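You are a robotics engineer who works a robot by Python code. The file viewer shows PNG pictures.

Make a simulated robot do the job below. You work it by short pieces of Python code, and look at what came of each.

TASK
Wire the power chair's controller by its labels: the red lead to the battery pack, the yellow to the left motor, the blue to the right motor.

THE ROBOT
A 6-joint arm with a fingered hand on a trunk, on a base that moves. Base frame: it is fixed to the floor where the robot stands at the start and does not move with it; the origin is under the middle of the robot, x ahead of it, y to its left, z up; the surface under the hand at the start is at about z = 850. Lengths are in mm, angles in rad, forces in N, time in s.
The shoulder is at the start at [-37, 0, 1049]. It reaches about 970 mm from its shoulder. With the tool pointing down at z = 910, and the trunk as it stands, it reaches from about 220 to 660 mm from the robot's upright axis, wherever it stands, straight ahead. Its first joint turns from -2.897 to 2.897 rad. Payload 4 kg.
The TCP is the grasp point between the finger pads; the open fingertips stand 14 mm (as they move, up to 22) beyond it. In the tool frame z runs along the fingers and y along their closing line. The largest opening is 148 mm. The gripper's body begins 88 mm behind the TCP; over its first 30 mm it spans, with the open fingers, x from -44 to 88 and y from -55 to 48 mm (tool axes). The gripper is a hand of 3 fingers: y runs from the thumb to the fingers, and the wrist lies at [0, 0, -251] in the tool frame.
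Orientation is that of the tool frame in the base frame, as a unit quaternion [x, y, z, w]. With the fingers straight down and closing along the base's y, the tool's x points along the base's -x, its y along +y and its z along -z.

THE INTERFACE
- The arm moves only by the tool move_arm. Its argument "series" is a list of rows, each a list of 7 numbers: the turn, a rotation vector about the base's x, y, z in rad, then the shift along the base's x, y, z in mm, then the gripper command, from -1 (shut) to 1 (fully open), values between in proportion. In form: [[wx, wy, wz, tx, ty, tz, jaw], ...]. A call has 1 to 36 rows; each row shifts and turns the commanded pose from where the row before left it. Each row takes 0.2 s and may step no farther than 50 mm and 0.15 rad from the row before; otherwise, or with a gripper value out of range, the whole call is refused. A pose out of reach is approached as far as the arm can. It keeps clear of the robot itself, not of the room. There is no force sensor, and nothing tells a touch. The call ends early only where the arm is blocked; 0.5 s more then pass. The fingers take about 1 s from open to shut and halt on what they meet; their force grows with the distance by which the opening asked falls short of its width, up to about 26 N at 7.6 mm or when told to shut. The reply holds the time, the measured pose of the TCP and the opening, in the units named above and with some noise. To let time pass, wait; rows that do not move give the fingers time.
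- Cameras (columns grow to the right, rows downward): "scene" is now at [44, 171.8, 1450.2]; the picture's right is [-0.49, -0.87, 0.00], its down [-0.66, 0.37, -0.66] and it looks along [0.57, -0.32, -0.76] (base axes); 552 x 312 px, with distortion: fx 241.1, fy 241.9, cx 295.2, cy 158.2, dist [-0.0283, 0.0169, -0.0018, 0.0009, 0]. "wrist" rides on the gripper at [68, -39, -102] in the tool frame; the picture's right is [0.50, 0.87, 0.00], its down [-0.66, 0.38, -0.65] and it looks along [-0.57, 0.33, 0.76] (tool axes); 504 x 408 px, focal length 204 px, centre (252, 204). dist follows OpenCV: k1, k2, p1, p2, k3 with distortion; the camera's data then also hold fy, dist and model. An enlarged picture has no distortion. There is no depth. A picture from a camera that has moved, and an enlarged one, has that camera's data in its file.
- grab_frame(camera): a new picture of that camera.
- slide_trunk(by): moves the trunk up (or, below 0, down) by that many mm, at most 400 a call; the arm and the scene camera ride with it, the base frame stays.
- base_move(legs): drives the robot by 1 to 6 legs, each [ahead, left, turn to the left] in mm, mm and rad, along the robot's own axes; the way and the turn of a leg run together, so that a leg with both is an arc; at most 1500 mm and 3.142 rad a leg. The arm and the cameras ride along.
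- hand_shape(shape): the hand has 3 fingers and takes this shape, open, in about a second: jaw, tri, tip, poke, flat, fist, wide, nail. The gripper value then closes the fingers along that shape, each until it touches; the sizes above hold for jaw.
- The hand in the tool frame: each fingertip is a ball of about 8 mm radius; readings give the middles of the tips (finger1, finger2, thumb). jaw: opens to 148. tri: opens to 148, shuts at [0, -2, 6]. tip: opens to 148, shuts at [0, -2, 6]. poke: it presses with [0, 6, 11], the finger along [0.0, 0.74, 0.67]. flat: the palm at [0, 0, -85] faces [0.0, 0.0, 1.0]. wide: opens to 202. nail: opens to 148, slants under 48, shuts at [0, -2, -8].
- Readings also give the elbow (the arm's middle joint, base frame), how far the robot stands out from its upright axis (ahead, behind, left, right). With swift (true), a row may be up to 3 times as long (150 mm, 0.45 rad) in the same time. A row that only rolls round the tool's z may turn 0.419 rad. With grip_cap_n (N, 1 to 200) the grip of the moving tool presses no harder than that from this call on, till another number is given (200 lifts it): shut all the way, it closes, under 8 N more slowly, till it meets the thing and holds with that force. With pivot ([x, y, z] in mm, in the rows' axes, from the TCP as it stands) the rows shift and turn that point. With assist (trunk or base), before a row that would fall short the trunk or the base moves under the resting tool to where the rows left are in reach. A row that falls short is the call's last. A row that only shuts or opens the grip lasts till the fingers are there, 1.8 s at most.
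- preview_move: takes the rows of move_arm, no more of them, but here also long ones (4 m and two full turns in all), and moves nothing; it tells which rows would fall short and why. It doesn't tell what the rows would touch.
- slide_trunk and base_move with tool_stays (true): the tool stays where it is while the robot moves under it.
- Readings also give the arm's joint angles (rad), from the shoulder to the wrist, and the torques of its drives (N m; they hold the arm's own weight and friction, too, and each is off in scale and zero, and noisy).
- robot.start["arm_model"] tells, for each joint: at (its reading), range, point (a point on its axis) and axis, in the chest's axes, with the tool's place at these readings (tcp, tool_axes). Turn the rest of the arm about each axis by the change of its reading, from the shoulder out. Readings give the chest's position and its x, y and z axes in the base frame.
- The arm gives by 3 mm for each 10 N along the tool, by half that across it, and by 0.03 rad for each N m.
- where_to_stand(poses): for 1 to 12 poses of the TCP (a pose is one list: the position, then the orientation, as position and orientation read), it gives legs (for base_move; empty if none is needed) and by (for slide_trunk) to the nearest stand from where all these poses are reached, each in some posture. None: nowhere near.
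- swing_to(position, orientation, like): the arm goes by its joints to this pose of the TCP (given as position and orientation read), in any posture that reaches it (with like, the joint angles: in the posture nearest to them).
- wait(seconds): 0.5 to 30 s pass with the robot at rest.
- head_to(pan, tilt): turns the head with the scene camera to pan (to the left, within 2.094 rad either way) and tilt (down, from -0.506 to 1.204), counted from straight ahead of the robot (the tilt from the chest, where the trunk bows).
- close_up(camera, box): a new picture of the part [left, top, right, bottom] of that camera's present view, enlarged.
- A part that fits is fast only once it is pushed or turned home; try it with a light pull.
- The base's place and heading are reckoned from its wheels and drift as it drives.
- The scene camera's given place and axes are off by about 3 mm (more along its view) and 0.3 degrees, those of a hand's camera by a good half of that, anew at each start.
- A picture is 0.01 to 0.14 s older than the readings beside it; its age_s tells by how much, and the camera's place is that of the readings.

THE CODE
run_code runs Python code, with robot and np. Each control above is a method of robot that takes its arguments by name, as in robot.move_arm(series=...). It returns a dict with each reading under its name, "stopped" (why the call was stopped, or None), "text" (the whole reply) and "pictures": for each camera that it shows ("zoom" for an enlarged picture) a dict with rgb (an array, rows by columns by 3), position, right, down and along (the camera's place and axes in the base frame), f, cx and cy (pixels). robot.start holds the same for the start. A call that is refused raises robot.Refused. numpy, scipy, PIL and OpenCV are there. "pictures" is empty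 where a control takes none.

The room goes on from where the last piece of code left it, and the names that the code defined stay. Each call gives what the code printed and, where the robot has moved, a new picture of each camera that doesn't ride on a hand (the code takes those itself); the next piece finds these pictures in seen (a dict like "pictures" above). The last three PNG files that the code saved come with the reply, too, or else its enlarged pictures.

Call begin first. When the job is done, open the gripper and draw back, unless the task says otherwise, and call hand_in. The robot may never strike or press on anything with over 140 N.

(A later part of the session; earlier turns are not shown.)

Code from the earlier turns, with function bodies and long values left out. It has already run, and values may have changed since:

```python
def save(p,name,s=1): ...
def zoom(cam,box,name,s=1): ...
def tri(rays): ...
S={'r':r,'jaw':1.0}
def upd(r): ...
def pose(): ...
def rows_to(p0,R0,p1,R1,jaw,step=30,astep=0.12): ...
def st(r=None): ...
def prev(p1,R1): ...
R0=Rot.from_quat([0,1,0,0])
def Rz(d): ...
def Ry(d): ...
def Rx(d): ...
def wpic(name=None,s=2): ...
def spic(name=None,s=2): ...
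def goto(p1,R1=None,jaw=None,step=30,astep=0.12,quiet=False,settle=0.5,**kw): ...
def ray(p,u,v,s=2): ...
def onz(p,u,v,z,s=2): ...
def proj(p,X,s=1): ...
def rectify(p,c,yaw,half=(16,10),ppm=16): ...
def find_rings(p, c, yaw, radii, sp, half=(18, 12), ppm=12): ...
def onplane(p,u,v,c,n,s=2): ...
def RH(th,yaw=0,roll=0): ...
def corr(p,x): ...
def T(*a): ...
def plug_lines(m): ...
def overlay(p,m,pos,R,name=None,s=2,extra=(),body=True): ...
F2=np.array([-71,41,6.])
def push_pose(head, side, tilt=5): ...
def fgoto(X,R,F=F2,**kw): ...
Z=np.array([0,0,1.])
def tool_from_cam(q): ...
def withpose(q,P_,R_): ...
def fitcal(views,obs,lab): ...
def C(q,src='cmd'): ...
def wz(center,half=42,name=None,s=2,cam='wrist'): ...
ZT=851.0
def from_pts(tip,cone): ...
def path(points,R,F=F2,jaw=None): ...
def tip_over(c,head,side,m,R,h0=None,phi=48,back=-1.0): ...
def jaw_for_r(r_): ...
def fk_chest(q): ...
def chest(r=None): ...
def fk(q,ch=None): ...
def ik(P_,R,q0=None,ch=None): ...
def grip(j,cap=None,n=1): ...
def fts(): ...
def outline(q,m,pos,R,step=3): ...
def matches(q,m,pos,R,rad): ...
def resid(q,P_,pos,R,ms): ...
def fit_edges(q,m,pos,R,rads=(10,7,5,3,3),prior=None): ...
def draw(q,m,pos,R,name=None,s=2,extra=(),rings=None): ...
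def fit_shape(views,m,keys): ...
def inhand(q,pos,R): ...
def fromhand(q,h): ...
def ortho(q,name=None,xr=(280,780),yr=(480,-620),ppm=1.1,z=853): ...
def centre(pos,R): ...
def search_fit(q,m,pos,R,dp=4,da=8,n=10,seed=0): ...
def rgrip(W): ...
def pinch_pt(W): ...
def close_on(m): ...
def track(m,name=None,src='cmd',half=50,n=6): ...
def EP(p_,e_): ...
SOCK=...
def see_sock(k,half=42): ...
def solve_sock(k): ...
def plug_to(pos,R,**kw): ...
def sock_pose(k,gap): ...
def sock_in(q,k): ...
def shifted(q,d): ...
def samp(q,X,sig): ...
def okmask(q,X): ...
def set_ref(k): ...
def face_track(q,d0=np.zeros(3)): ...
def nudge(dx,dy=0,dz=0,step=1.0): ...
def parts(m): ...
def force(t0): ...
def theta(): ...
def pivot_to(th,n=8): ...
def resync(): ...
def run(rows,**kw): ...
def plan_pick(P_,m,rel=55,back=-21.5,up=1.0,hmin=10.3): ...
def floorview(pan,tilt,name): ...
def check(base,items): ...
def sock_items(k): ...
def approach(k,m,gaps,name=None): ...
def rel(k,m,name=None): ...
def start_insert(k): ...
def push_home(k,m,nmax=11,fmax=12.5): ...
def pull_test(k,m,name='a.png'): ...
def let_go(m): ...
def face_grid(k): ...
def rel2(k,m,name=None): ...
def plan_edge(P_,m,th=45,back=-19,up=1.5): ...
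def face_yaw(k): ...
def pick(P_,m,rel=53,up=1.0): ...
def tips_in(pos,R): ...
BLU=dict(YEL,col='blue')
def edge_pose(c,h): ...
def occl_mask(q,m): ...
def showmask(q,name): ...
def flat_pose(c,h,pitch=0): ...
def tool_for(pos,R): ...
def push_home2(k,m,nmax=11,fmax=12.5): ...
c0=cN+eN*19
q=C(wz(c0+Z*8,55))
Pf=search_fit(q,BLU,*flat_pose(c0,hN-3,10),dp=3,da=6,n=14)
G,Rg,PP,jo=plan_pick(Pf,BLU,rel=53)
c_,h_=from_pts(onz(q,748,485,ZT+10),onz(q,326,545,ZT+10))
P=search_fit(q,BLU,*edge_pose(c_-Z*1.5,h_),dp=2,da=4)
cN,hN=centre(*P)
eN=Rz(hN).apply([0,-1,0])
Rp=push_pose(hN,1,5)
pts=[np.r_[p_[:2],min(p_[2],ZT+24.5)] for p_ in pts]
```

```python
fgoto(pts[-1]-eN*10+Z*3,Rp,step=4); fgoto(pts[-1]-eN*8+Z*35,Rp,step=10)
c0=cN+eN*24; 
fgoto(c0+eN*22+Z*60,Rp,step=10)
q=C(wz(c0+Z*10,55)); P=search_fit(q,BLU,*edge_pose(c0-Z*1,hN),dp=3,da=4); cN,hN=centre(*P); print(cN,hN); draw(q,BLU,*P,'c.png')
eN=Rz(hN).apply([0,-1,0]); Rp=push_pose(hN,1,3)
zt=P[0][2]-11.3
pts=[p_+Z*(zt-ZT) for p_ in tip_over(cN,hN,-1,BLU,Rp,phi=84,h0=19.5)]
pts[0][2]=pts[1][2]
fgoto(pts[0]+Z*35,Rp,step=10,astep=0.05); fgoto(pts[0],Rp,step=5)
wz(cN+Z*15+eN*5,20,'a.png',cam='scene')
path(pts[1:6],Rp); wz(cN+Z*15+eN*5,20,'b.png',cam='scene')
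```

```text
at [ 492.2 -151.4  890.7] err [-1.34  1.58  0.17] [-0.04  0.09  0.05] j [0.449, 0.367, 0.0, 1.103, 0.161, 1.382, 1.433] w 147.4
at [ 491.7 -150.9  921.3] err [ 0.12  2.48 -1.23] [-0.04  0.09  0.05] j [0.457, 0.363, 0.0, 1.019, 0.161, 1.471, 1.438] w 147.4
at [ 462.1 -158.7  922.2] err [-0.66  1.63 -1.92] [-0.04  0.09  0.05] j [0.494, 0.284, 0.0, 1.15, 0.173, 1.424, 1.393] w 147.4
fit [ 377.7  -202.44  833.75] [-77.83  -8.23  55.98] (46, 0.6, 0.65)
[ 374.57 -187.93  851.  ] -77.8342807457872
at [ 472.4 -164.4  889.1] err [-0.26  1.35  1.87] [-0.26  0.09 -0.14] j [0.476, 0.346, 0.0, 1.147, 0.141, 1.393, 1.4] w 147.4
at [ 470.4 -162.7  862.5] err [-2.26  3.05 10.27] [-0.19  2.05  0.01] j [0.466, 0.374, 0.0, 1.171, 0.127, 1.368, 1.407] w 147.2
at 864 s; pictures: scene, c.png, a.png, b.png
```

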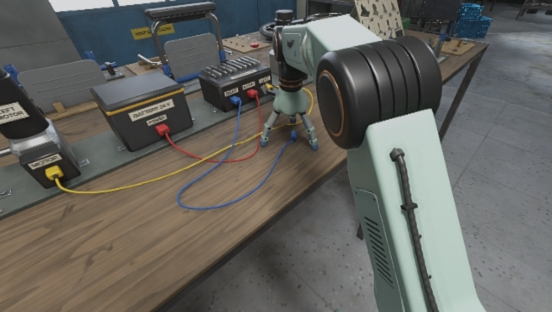

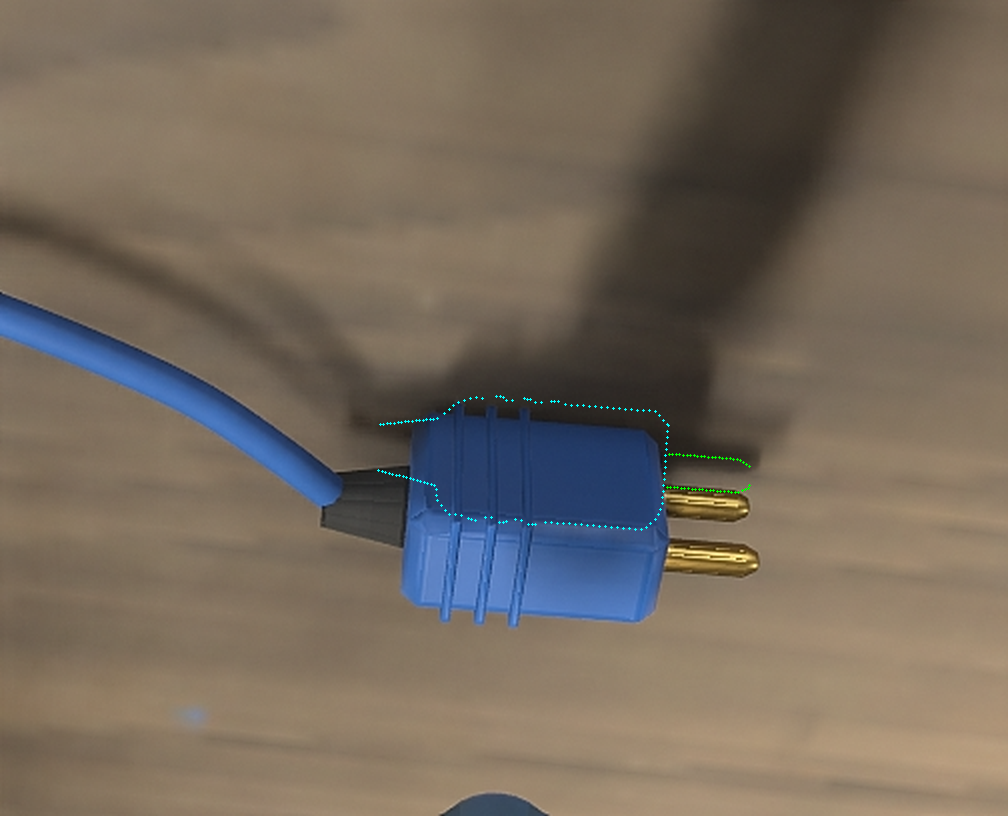

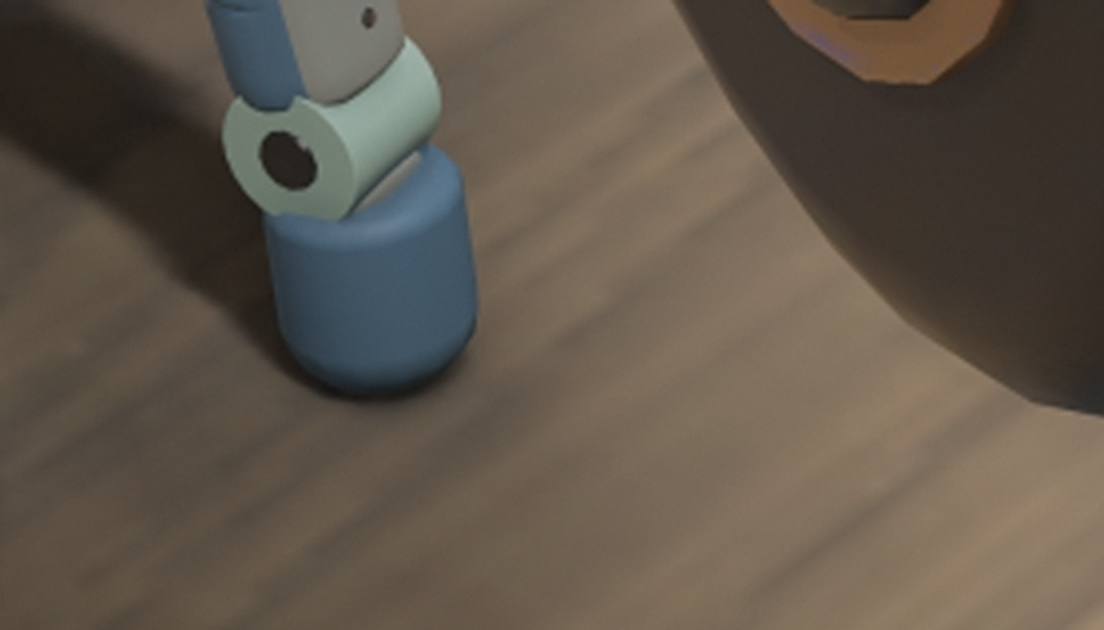

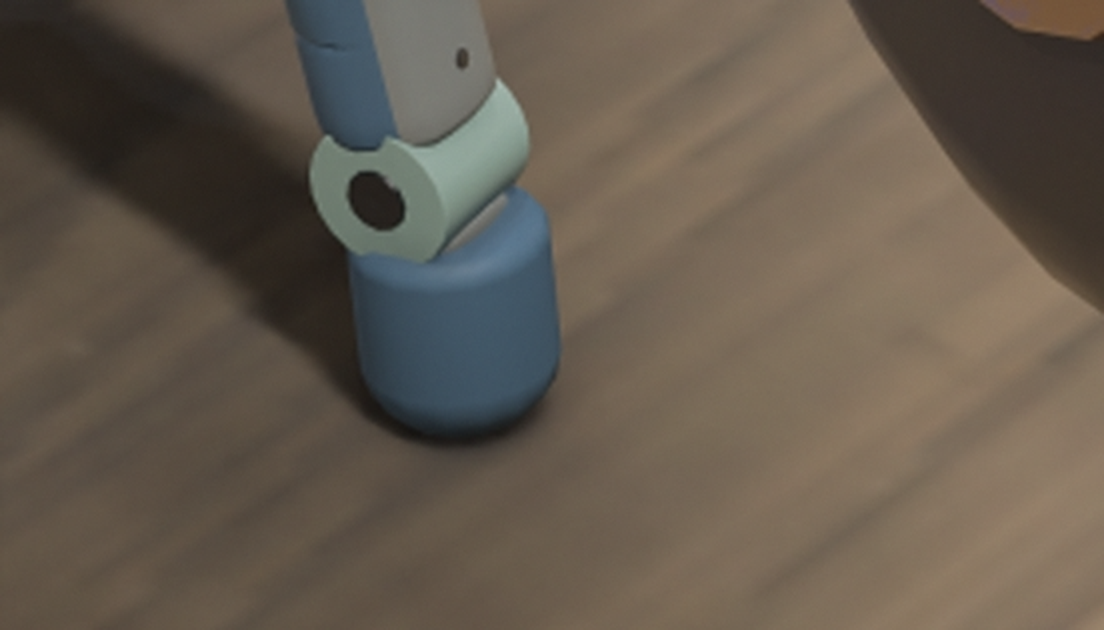

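```python
goto(S['cp']+Z*25,step=6); goto(S['cp']+Z*50,step=12); fts(); st()
q=C(wz(np.array([415,-168,860.]),60,'a.png')); spic('b.png')
```

```text
at [ 457.5 -166.9  884.6] err [-2.16  1.66 -1.27] [-0.14  0.19  0.11] j [0.494, 0.312, 0.0, 1.215, 0.15, 1.361, 1.377] w 147.7
at [ 460.5 -166.8  935.2] err [ 0.84  1.76 -0.67] [-0.14  0.19  0.11] j [0.504, 0.316, 0.0, 1.065, 0.15, 1.508, 1.389] w 147.7
w 147.7 r [82.06 82.28 81.9 ] z [5.7 6.  5.8]
t 867.6 p [460.5, -166.8, 935.2] q [0.988, -0.154, 0.023, -0.008] w 147.7 j [0.504, 0.316, 0.0, 1.065, 0.15, 1.508, 1.389] base [-60.7, 64.2, 0.001] trunk [-7.0, 310.0]
at 868 s; pictures: scene, a.png, b.png
```

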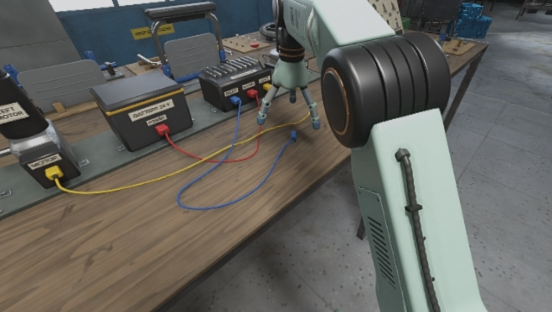

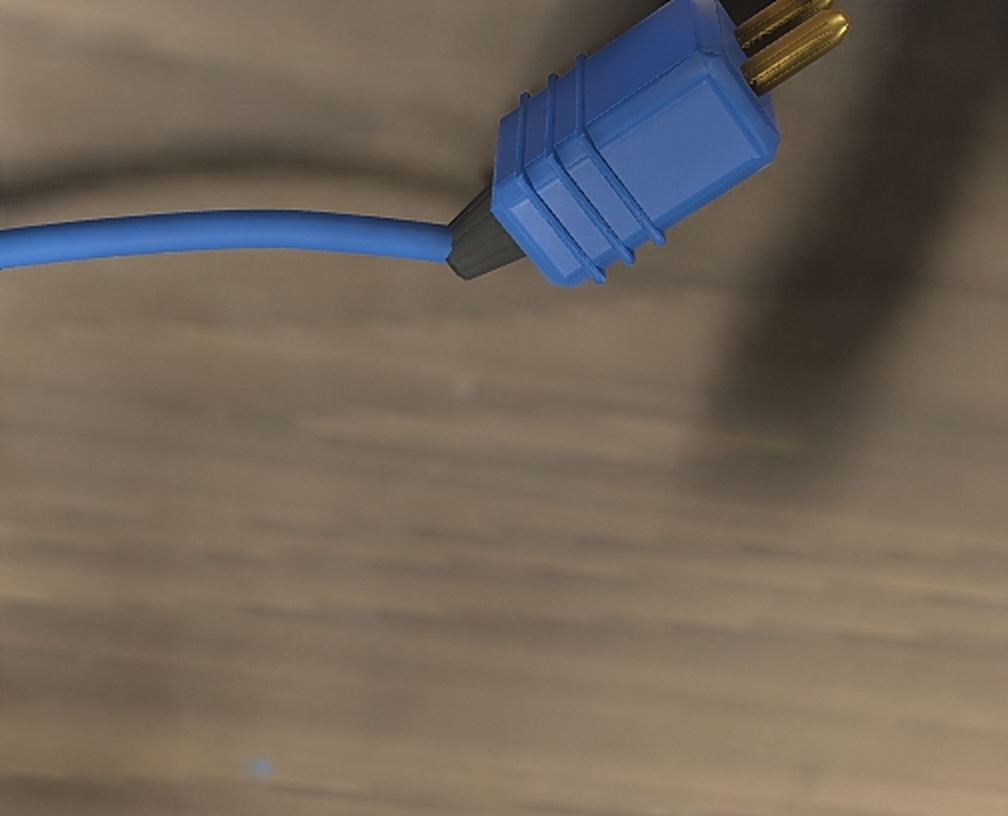

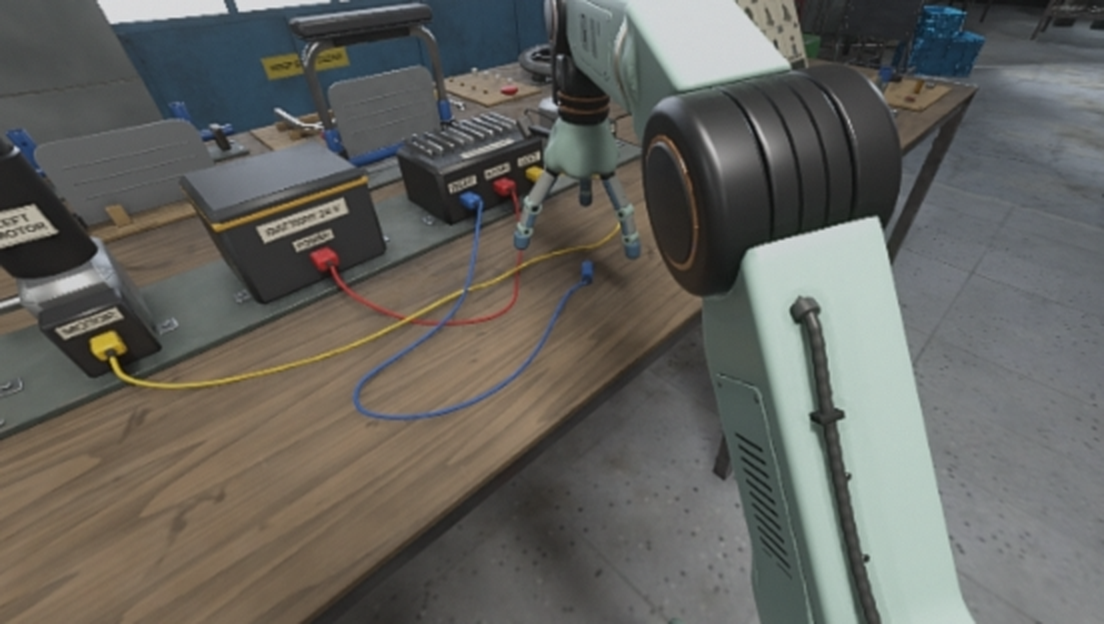

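```python
def good_fit(q,m,P0,zr,**kw):
    P=search_fit(q,m,*P0,**kw); _,_,inf=fit_edges(q,m,*P,rads=(2.5,))
    if inf[0]<150 or inf[2]<0.88 or not zr[0]<P[0][2]<zr[1]: draw(q,m,*P,'a.png'); raise RuntimeError('poor fit %s %s'%(inf,P[0]))
    return P
c_,h_=from_pts(onz(q,845,18,ZT+16),onz(q,455,255,ZT+11))
fgoto(c_+Rz(h_).apply([0,-15,0])+Z*70,Rp,step=15)
q=C(wz(c_+Z*10,60)); P=good_fit(q,BLU,edge_pose(c_-Z,h_),(858,865),dp=2,da=4); cN,hN=centre(*P); print(cN,hN); draw(q,BLU,*P,'a.png')
z2=robot.close_up(camera='scene',box=[130,70,400,223])['pictures']['zoom']
ortho(z2,'b.png',xr=(280,760),yr=(250,-420),ppm=1.5)
```

```text
len 51.45781531468075 head -42.99908385479897 centre [ 453.37 -175.9   864.5 ]
at [ 521.9 -168.5  931.2] err [-0.97  1.17 -0.08] [-0.14  0.19  0.11] j [0.452, 0.565, 0.0, 0.628, 0.138, 1.684, 1.464] w 147.7
fit [ 464.77 -184.99  861.39] [-42.47  -0.49  89.99] (242, 0.09, 0.96)
[ 453.7  -174.86  851.  ] -42.467073483350504
at 869 s; pictures: scene, a.png, b.png
```

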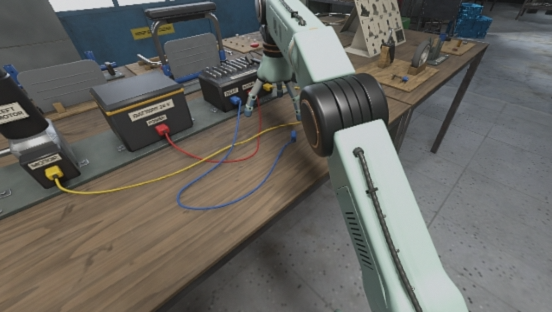

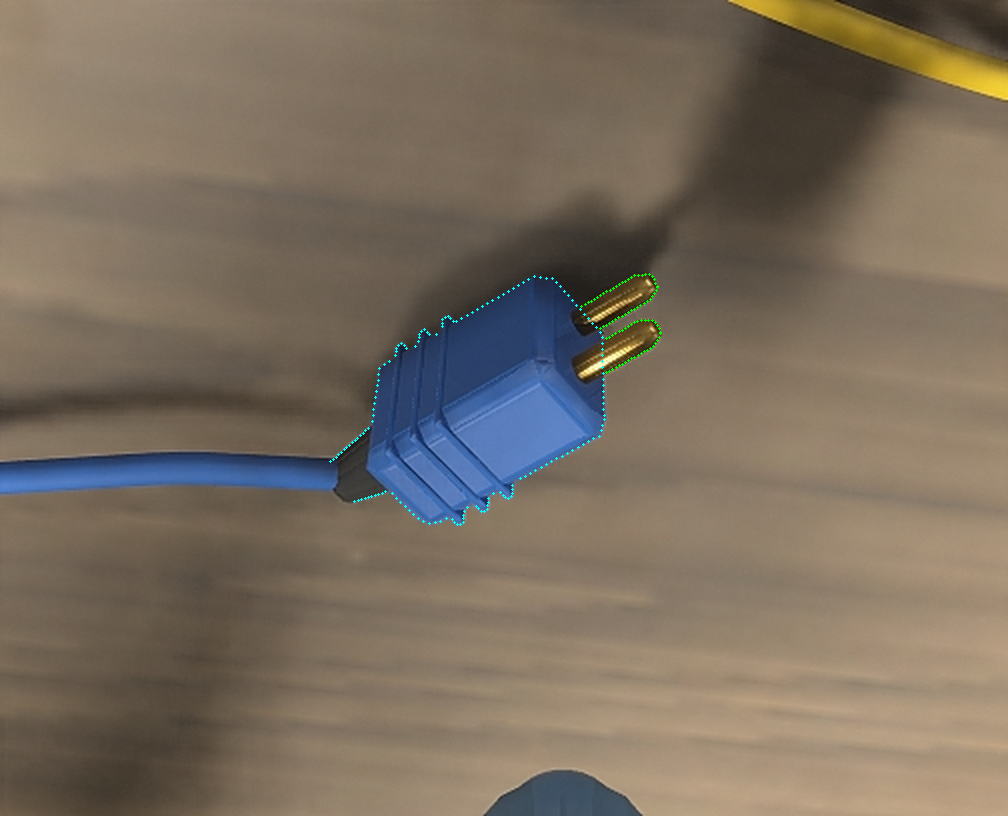

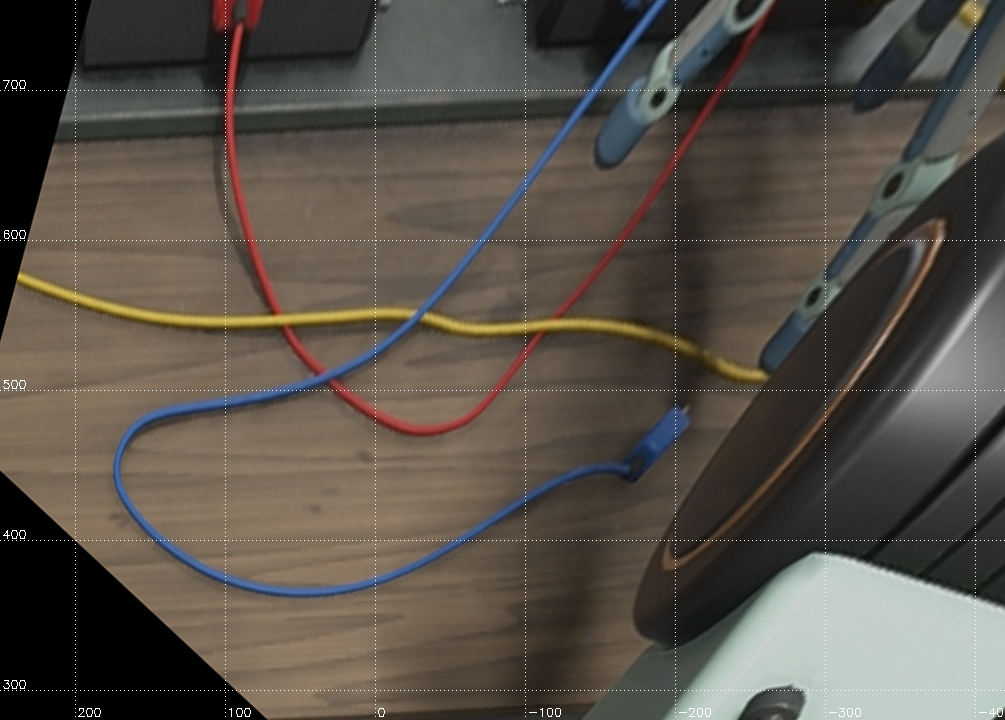

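```python
goto(np.array([450,-190,975.]),step=20)
Rp=push_pose(hN,-1,8); eN=Rz(hN).apply([0,-1,0])
goto(np.array([430,-205,975.]),Rz(-100)*R0,astep=0.14); 
fgoto(cN+Z*100,Rp,astep=0.14)
fgoto(cN-eN*19+Z*55,Rp,step=15)
q=C(wz(cN+Z*10,55)); P=good_fit(q,BLU,P,(857,865),dp=2,da=4); cN,hN=centre(*P); print(cN,hN); draw(q,BLU,*P,'c.png')
```

```text
at [ 448.5 -188.1  975.2] err [-1.5  1.9  0.2] [-0.02  0.17  0.  ] j [0.564, 0.339, 0.0, 0.918, 0.164, 1.637, 1.351] w 147.7
at [ 430.3 -204.5  974.4] err [ 0.3  0.5 -0.6] [ 0.25  0.06 -0.07] j [0.595, 0.349, 0.0, 0.911, 0.14, 1.679, -0.389] w 147.7
at [ 400.2 -231.8  968.7] err [0.75 2.34 0.35] [ 0.17  0.09 -0.25] j [0.604, 0.325, 0.0, 0.974, 0.0, 1.663, -2.464] w 147.7
at [ 411.7 -219.3  924. ] err [-0.58  0.82  0.65] [ 0.17  0.09 -0.25] j [0.553, 0.316, 0.0, 1.11, -0.009, 1.534, -2.414] w 147.7
fit [ 464.14 -185.7   861.11] [-42.66   0.18  89.99] (318, 0.25, 0.96)
[ 453.11 -175.53  851.  ] -42.66092254871815
at 880 s; pictures: scene, c.png
```

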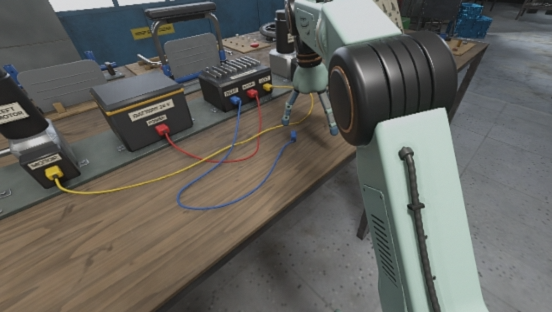

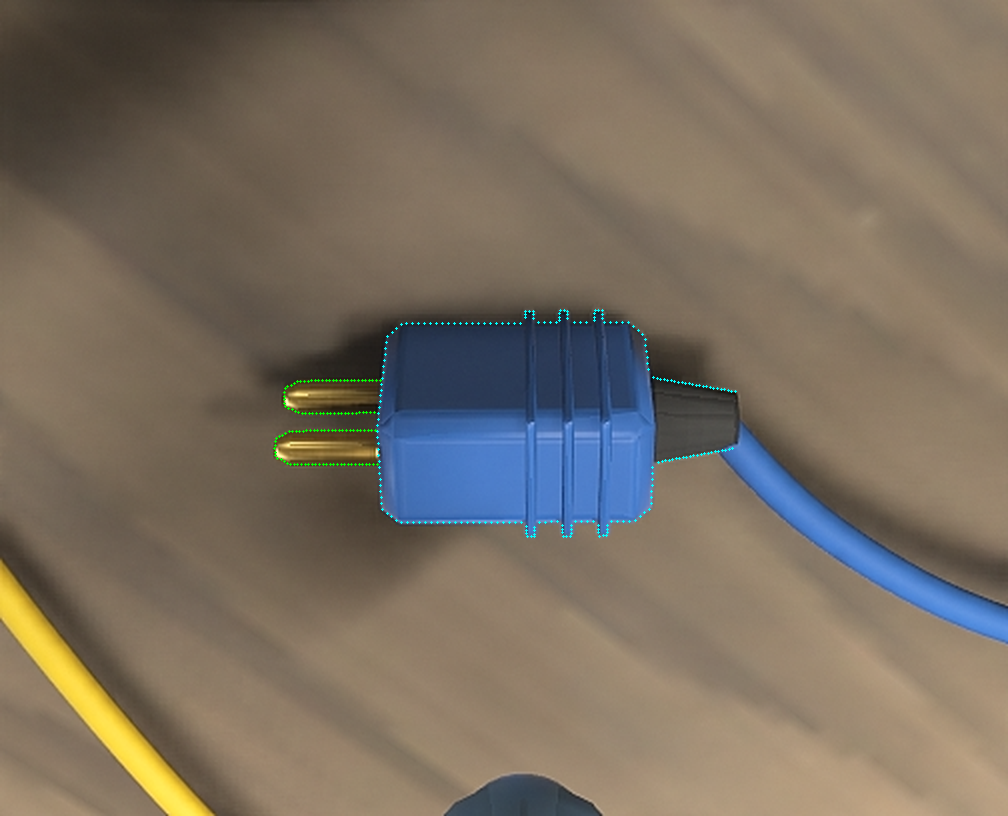

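```python
eN=Rz(hN).apply([0,-1,0])
pts=[p_-Z*2 for p_ in tip_over(cN,hN,-1,BLU,Rp,phi=84,h0=16.5)]
pts=[np.r_[p_[:2],min(p_[2],ZT+26)] for p_ in pts]
fgoto(pts[0]+Z*20,Rp,step=10); fgoto(pts[0],Rp,step=5)
path(pts[1:8],Rp); wz(cN+Z*15+eN*10,20,'a.png',cam='scene'); wz(cN+Z*15+eN*10,50,'b.png')
```

```text
at [ 410.7 -217.4  900.7] err [-0.3   2.76  0.85] [ 0.17  0.09 -0.25] j [0.55, 0.314, 0.0, 1.18, -0.009, 1.466, -2.409] w 147.7
at [ 411.4 -219.4  880.8] err [0.4  0.76 0.95] [ 0.17  0.09 -0.25] j [0.545, 0.318, 0.0, 1.232, -0.01, 1.412, -2.403] w 147.7
at 886 s; pictures: scene, a.png, b.png
```

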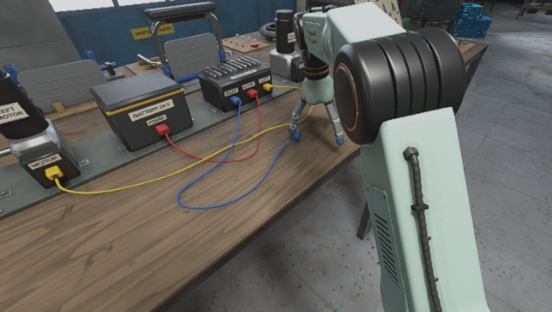

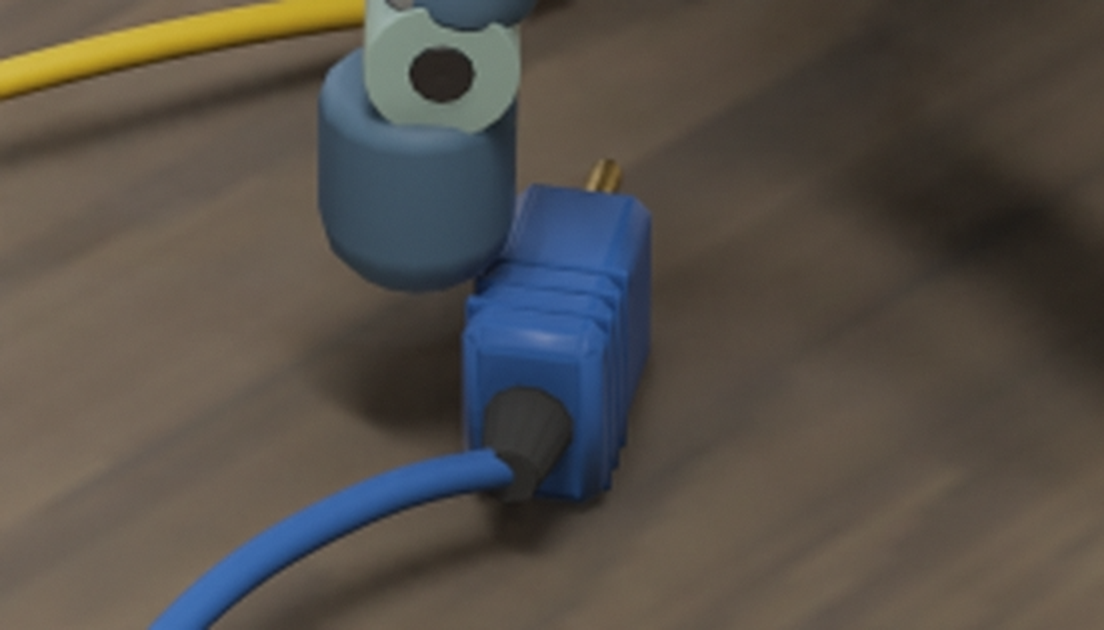

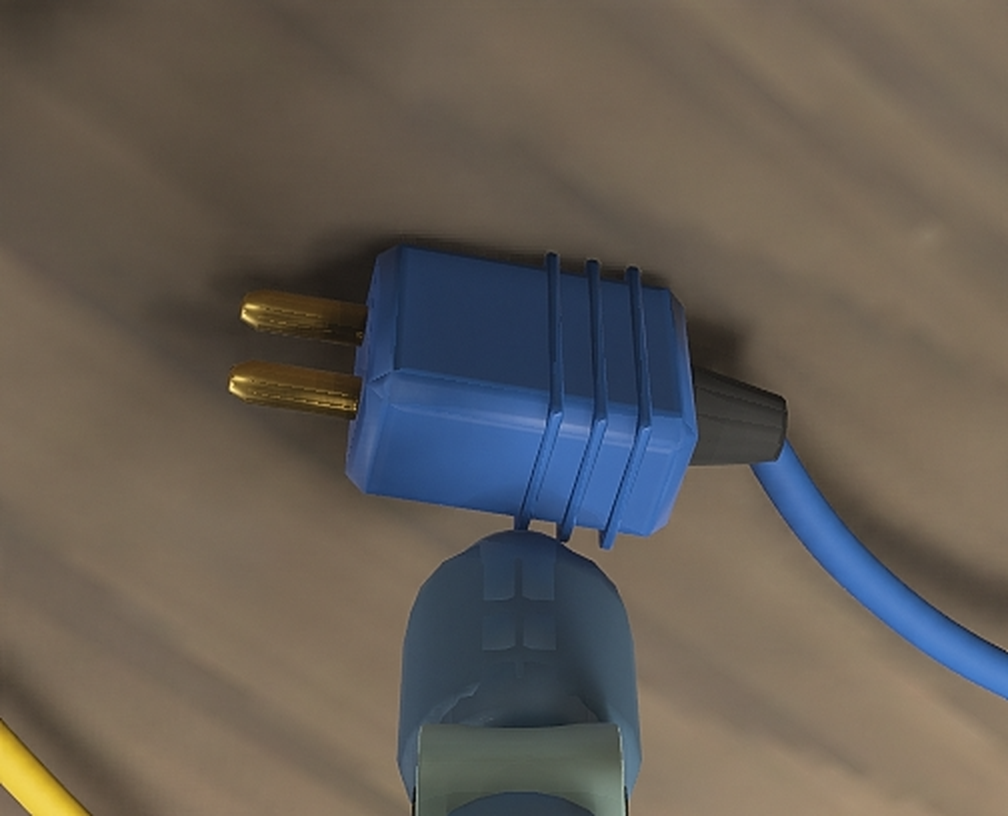

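```python
goto(S['cp']-eN*5+Z*4,step=3); goto(S['cp']+Z*30,step=8)
q=C(wz(cN+Z*10+eN*8,55)); P=good_fit(q,BLU,edge_pose(cN+eN*9-Z*1.3,hN-8),(857,865),dp=2.5,da=4); cN,hN=centre(*P); print(cN,hN); draw(q,BLU,*P,'c.png'); wpic('a.png')
```

```text
at [ 402.  -228.4  898.1] err [-0.24  1.27 -0.25] [ 0.17  0.09 -0.25] j [0.574, 0.305, 0.0, 1.206, -0.005, 1.45, -2.435] w 147.7
at [ 402.7 -228.3  929. ] err [0.46 1.37 0.65] [ 0.17  0.09 -0.25] j [0.583, 0.311, 0.0, 1.112, -0.003, 1.541, -2.443] w 147.7
fit [ 453.22 -194.05  860.61] [-55.5   -0.26  90.02] (301, 0.21, 0.94)
[ 444.72 -181.69  851.  ] -55.495597175769625
at 889 s; pictures: scene, c.png, a.png
```

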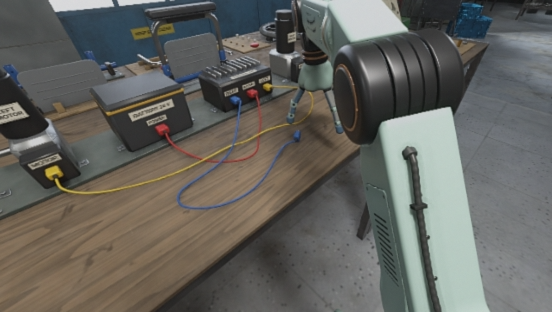

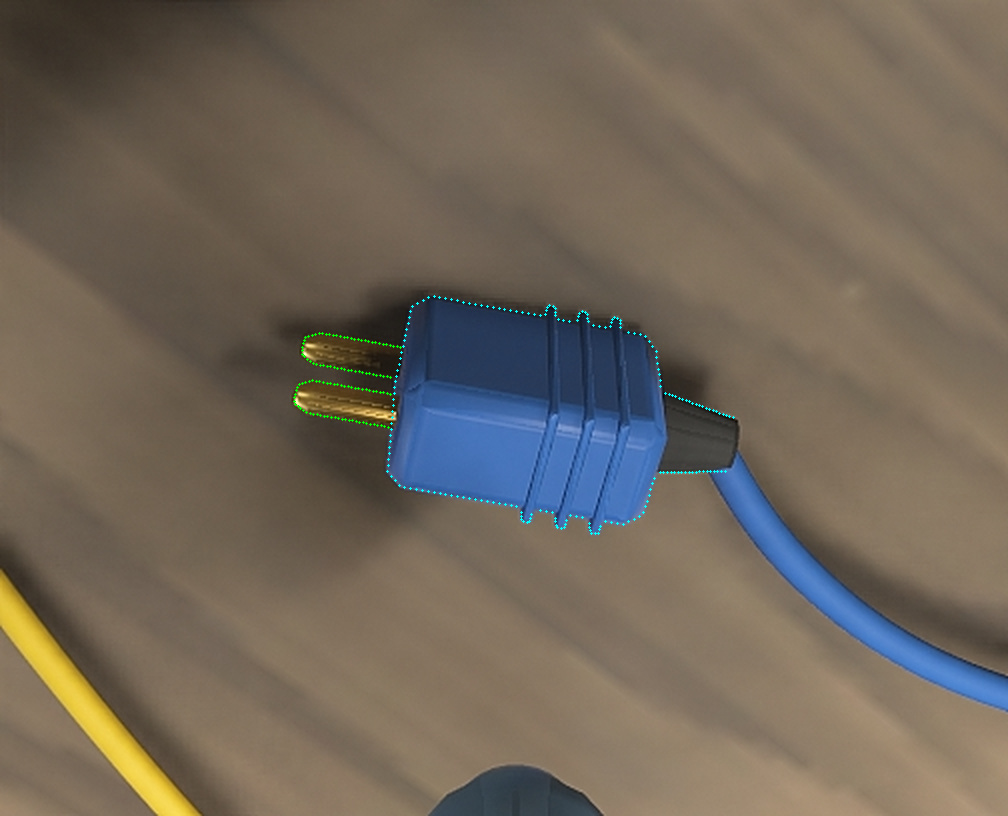

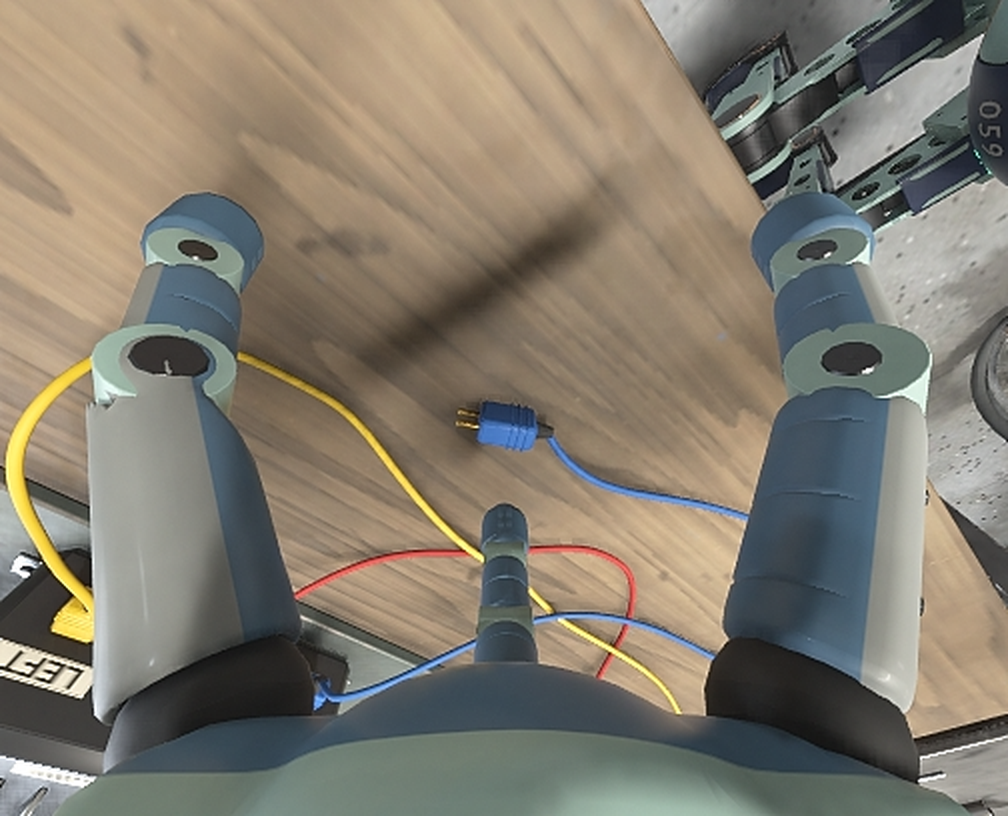

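```python
eN=Rz(hN).apply([0,1,0]); Rp=push_pose(hN,-1,4)
zt=P[0][2]-11.3; print(zt)
pts=[p_+Z*(zt-ZT) for p_ in tip_over(cN,hN,1,BLU,Rp,phi=84,h0=18.5,back=0)]
pts[0][2]=pts[1][2]
fgoto(pts[0]-eN*1.5+Z*35,Rp,step=10,astep=0.06); fgoto(pts[0]-eN*1.5,Rp,step=5)
path(pts[:8],Rp); wz(cN+Z*15+eN*8,20,'a.png',cam='scene')
```

```text
849.305357414049
at [ 359.9 -238.3  915.3] err [-0.88  1.1   0.79] [-0.03 -0.06  0.2 ] j [0.686, 0.222, 0.0, 1.307, 0.089, 1.442, -2.335] w 147.7
at [ 360.9 -237.6  879.2] err [ 0.12  1.8  -0.31] [-0.03 -0.06  0.2 ] j [0.674, 0.23, 0.0, 1.395, 0.089, 1.346, -2.332] w 147.7
at 896 s; pictures: scene, a.png
```

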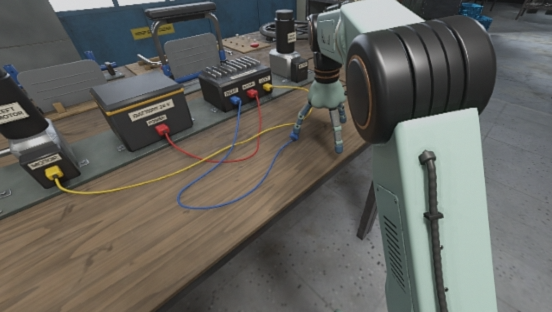

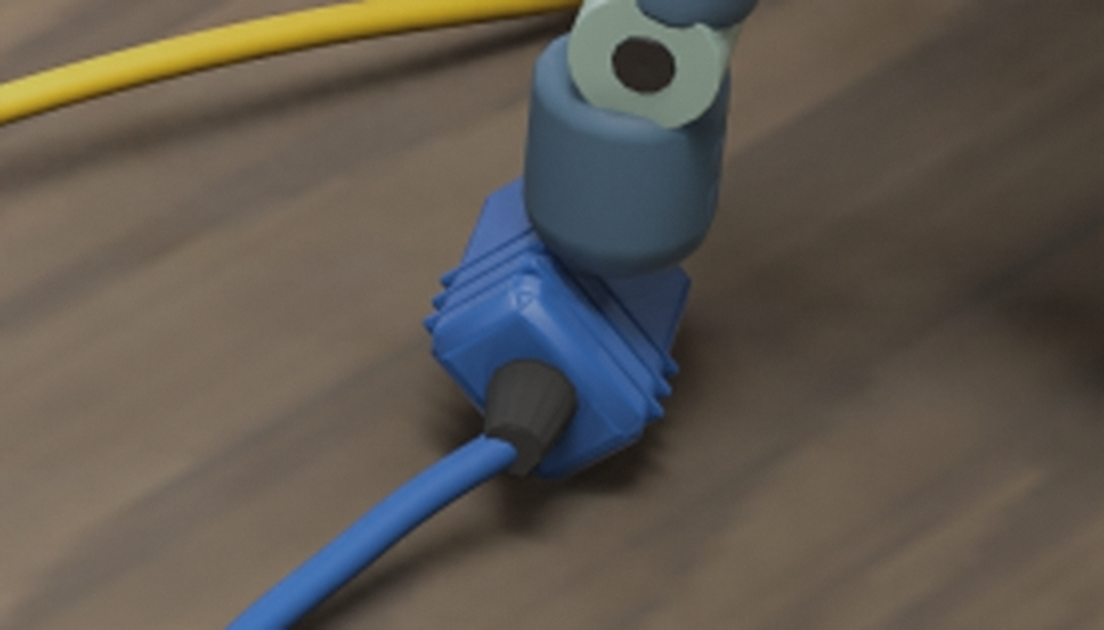

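```python
path(pts[8:],Rp); wz(cN+Z*15+eN*12,20,'a.png',cam='scene'); q=C(wz(cN+Z*8+eN*18,70,'b.png')); print(pts[-1])
```

```text
[ 466.44 -166.76  874.92]
at 898 s; pictures: scene, a.png, b.png
```

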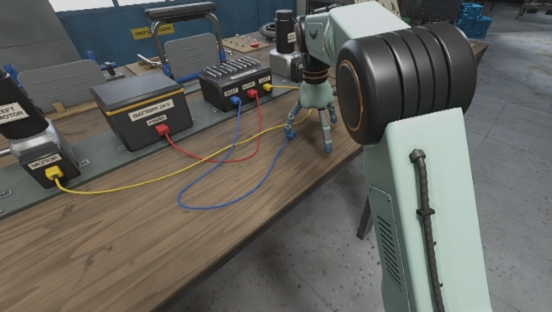

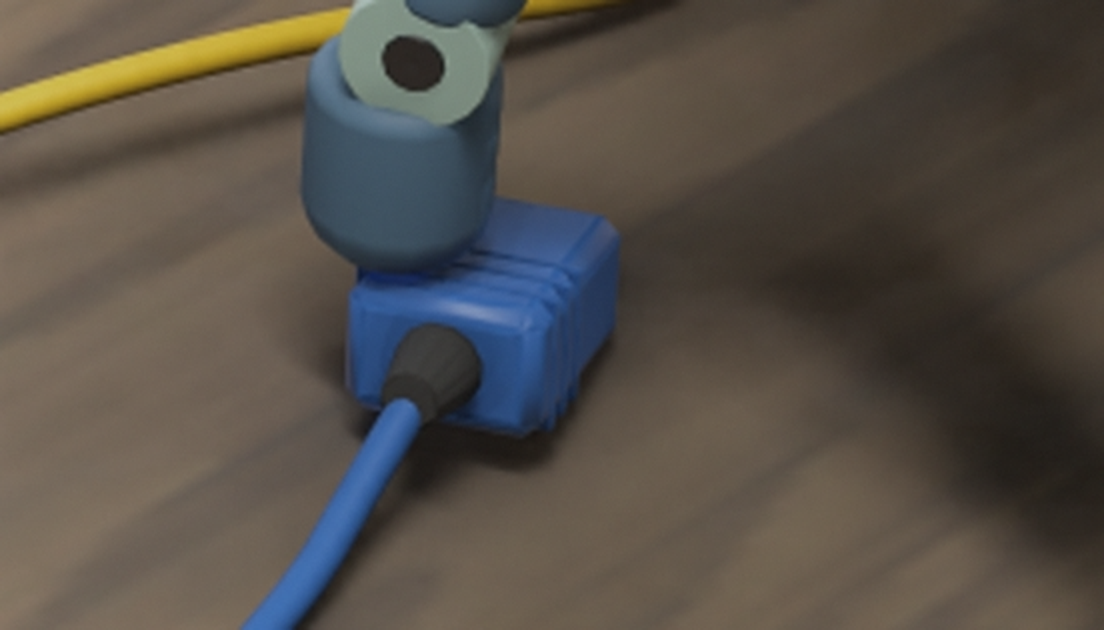

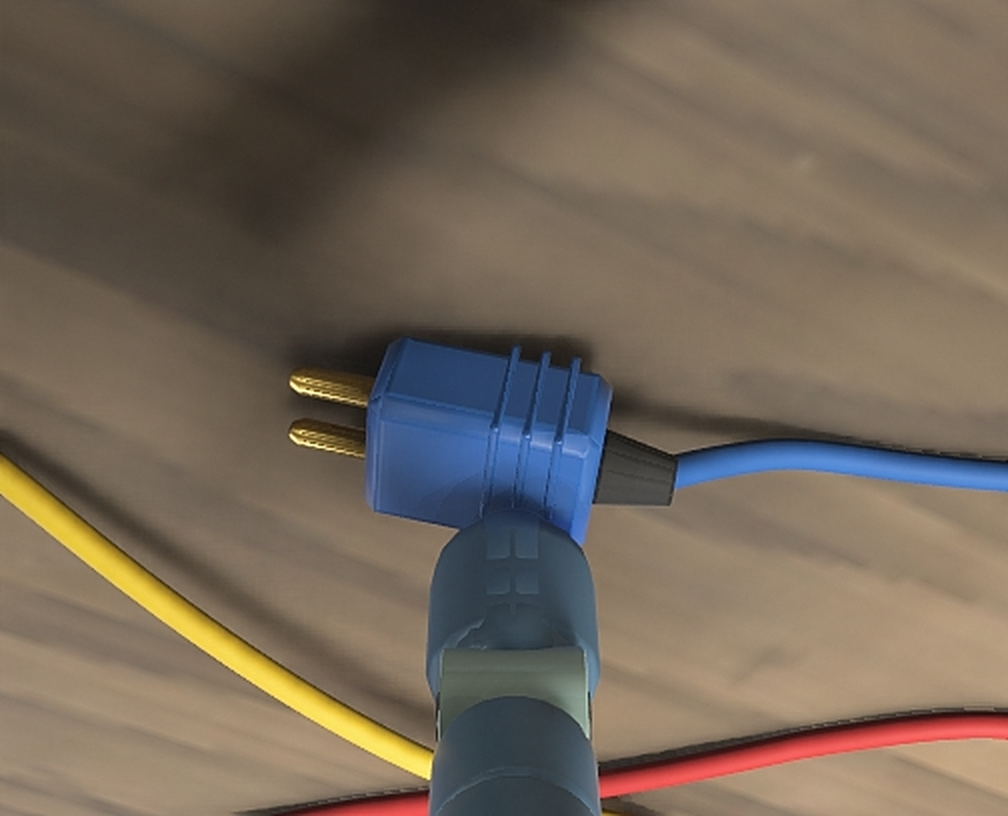

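```python
goto(S['cp']+Z*3,step=1); wz(cN+Z*15+eN*12,20,'a.png',cam='scene')
goto(S['cp']+Z*4,step=1); upd(robot.wait(seconds=1)); wz(cN+Z*15+eN*12,20,'b.png',cam='scene')
```

```text
at [ 398.8 -211.6  890.7] err [-0.59  1.26  1.08] [-0.03 -0.06  0.2 ] j [0.585, 0.274, 0.0, 1.279, 0.072, 1.41, -2.236] w 147.7
at [ 399.5 -211.6  894.5] err [0.11 1.26 0.88] [-0.03 -0.06  0.2 ] j [0.586, 0.272, 0.0, 1.269, 0.072, 1.422, -2.236] w 147.7
at 902 s; pictures: scene, a.png, b.png
```

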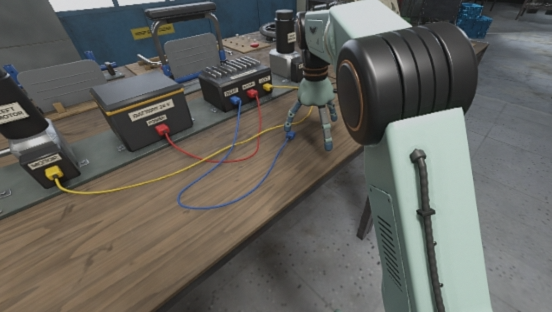

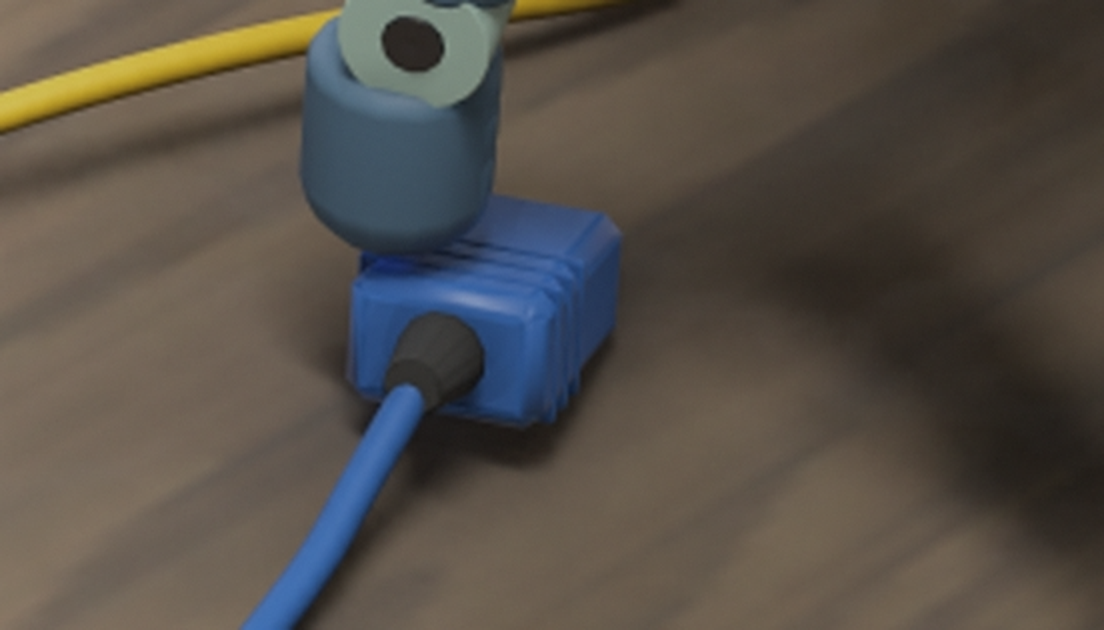

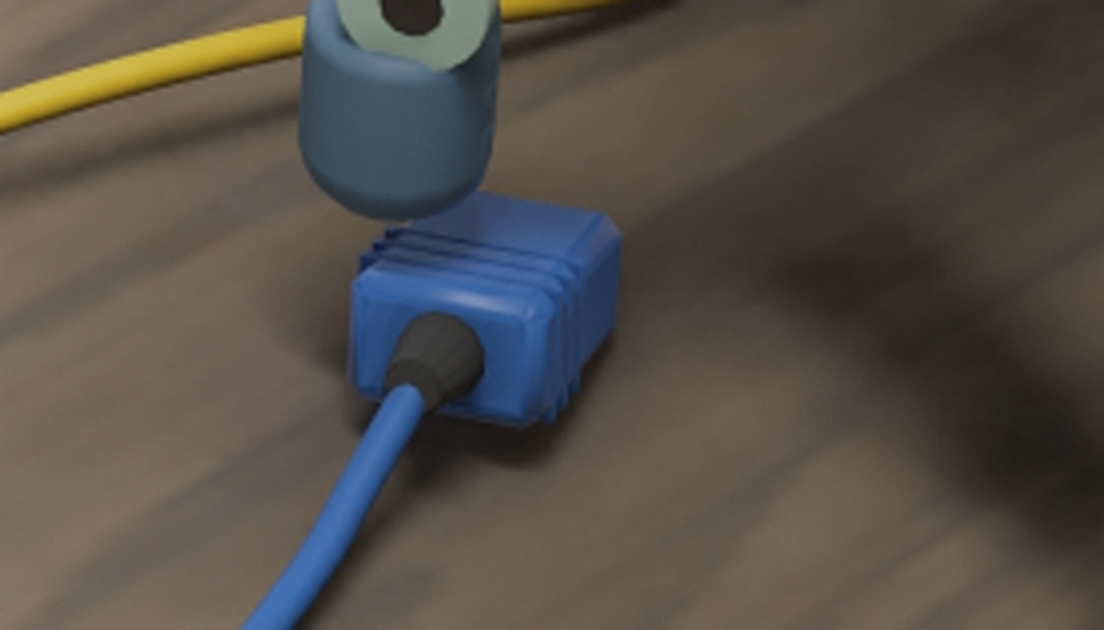

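```python
goto(S['cp']+Z*35,step=8)
c0=cN+eN*18; q=C(wz(c0+Z*8,55)); Pf=good_fit(q,BLU,flat_pose(c0,hN,10),(854,861),dp=2,da=4); draw(q,BLU,*Pf,'a.png')
G,Rg,PP,jo=plan_pick(Pf,BLU,rel=53); yaw=Pf[1].as_euler('ZYX',degrees=True)[0]; print(G,yaw)
for base in ((-61,64),(-90,0),(-90,-60)):
    check(base,[('pick',G,Rg),('up',G+Z*80,Rg)])
print(SOCK['mR'])
for base in ((-61,-300),(-100,-280),(-80,-260)):
    check(base,sock_items('mR'))
```

```text
at [ 399.7 -211.6  930.4] err [0.31 1.26 1.78] [-0.03 -0.06  0.2 ] j [0.595, 0.271, 0.0, 1.171, 0.073, 1.522, -2.239] w 147.7
fit [ 471.22 -186.08  857.08] [-60.14  13.53   0.27] (310, 0.19, 1.0)
[ 460.92 -168.15  863.09] -60.135600743881184
base (-61, 64)
   pick [ 0.24  0.06  0.    1.79 -0.71  0.69  2.35] 0.0
   up [ 0.26 -0.    0.    1.63 -0.57  0.86  2.15] 0.0
base (-90, 0)
   pick [ 0.08  0.1   0.    1.71 -0.77  0.82  2.49] 0.0
   up [ 0.08  0.04  0.    1.56 -0.66  0.98  2.31] 0.0
base (-90, -60)
   pick [-0.06  0.1   0.    1.71 -0.82  0.92  2.62] 0.0
   up [-0.07  0.04  0.    1.56 -0.73  1.07  2.44] 0.0
{'c': array([ 712. , -490. ,  904.5]), 'rad': (2.8, 2.8), 'sp': 10}
base (-61, -300)
   mR57 [ 0.42  0.27  0.    1.51  1.26  0.45 -0.34] 0.0
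   mR57 [ 0.38  0.41  0.    1.29  1.05  0.45 -0.1 ] 0.0
   mR73 [ 0.4   0.39  0.    1.51 -1.03 -0.5   1.99] 0.0
base (-100, -280)
   mR57 [ 0.43  0.39  0.    1.31  1.11  0.48 -0.18] 0.0
   mR57 [0.39 0.55 0.   1.03 0.88 0.52 0.08] 0.0
   mR73 [ 0.4   0.5   0.    1.31  1.94  0.47 -0.97] 0.0
base (-80, -260)
   mR57 [ 0.48  0.37  0.    1.36  1.18  0.52 -0.27] 0.0
   mR57 [ 0.44  0.51  0.    1.11  0.98  0.54 -0.03] 0.0
   mR73 [ 0.45  0.48  0.    1.36  1.95  0.52 -0.99] 0.0
at 904 s; pictures: scene, a.png
```

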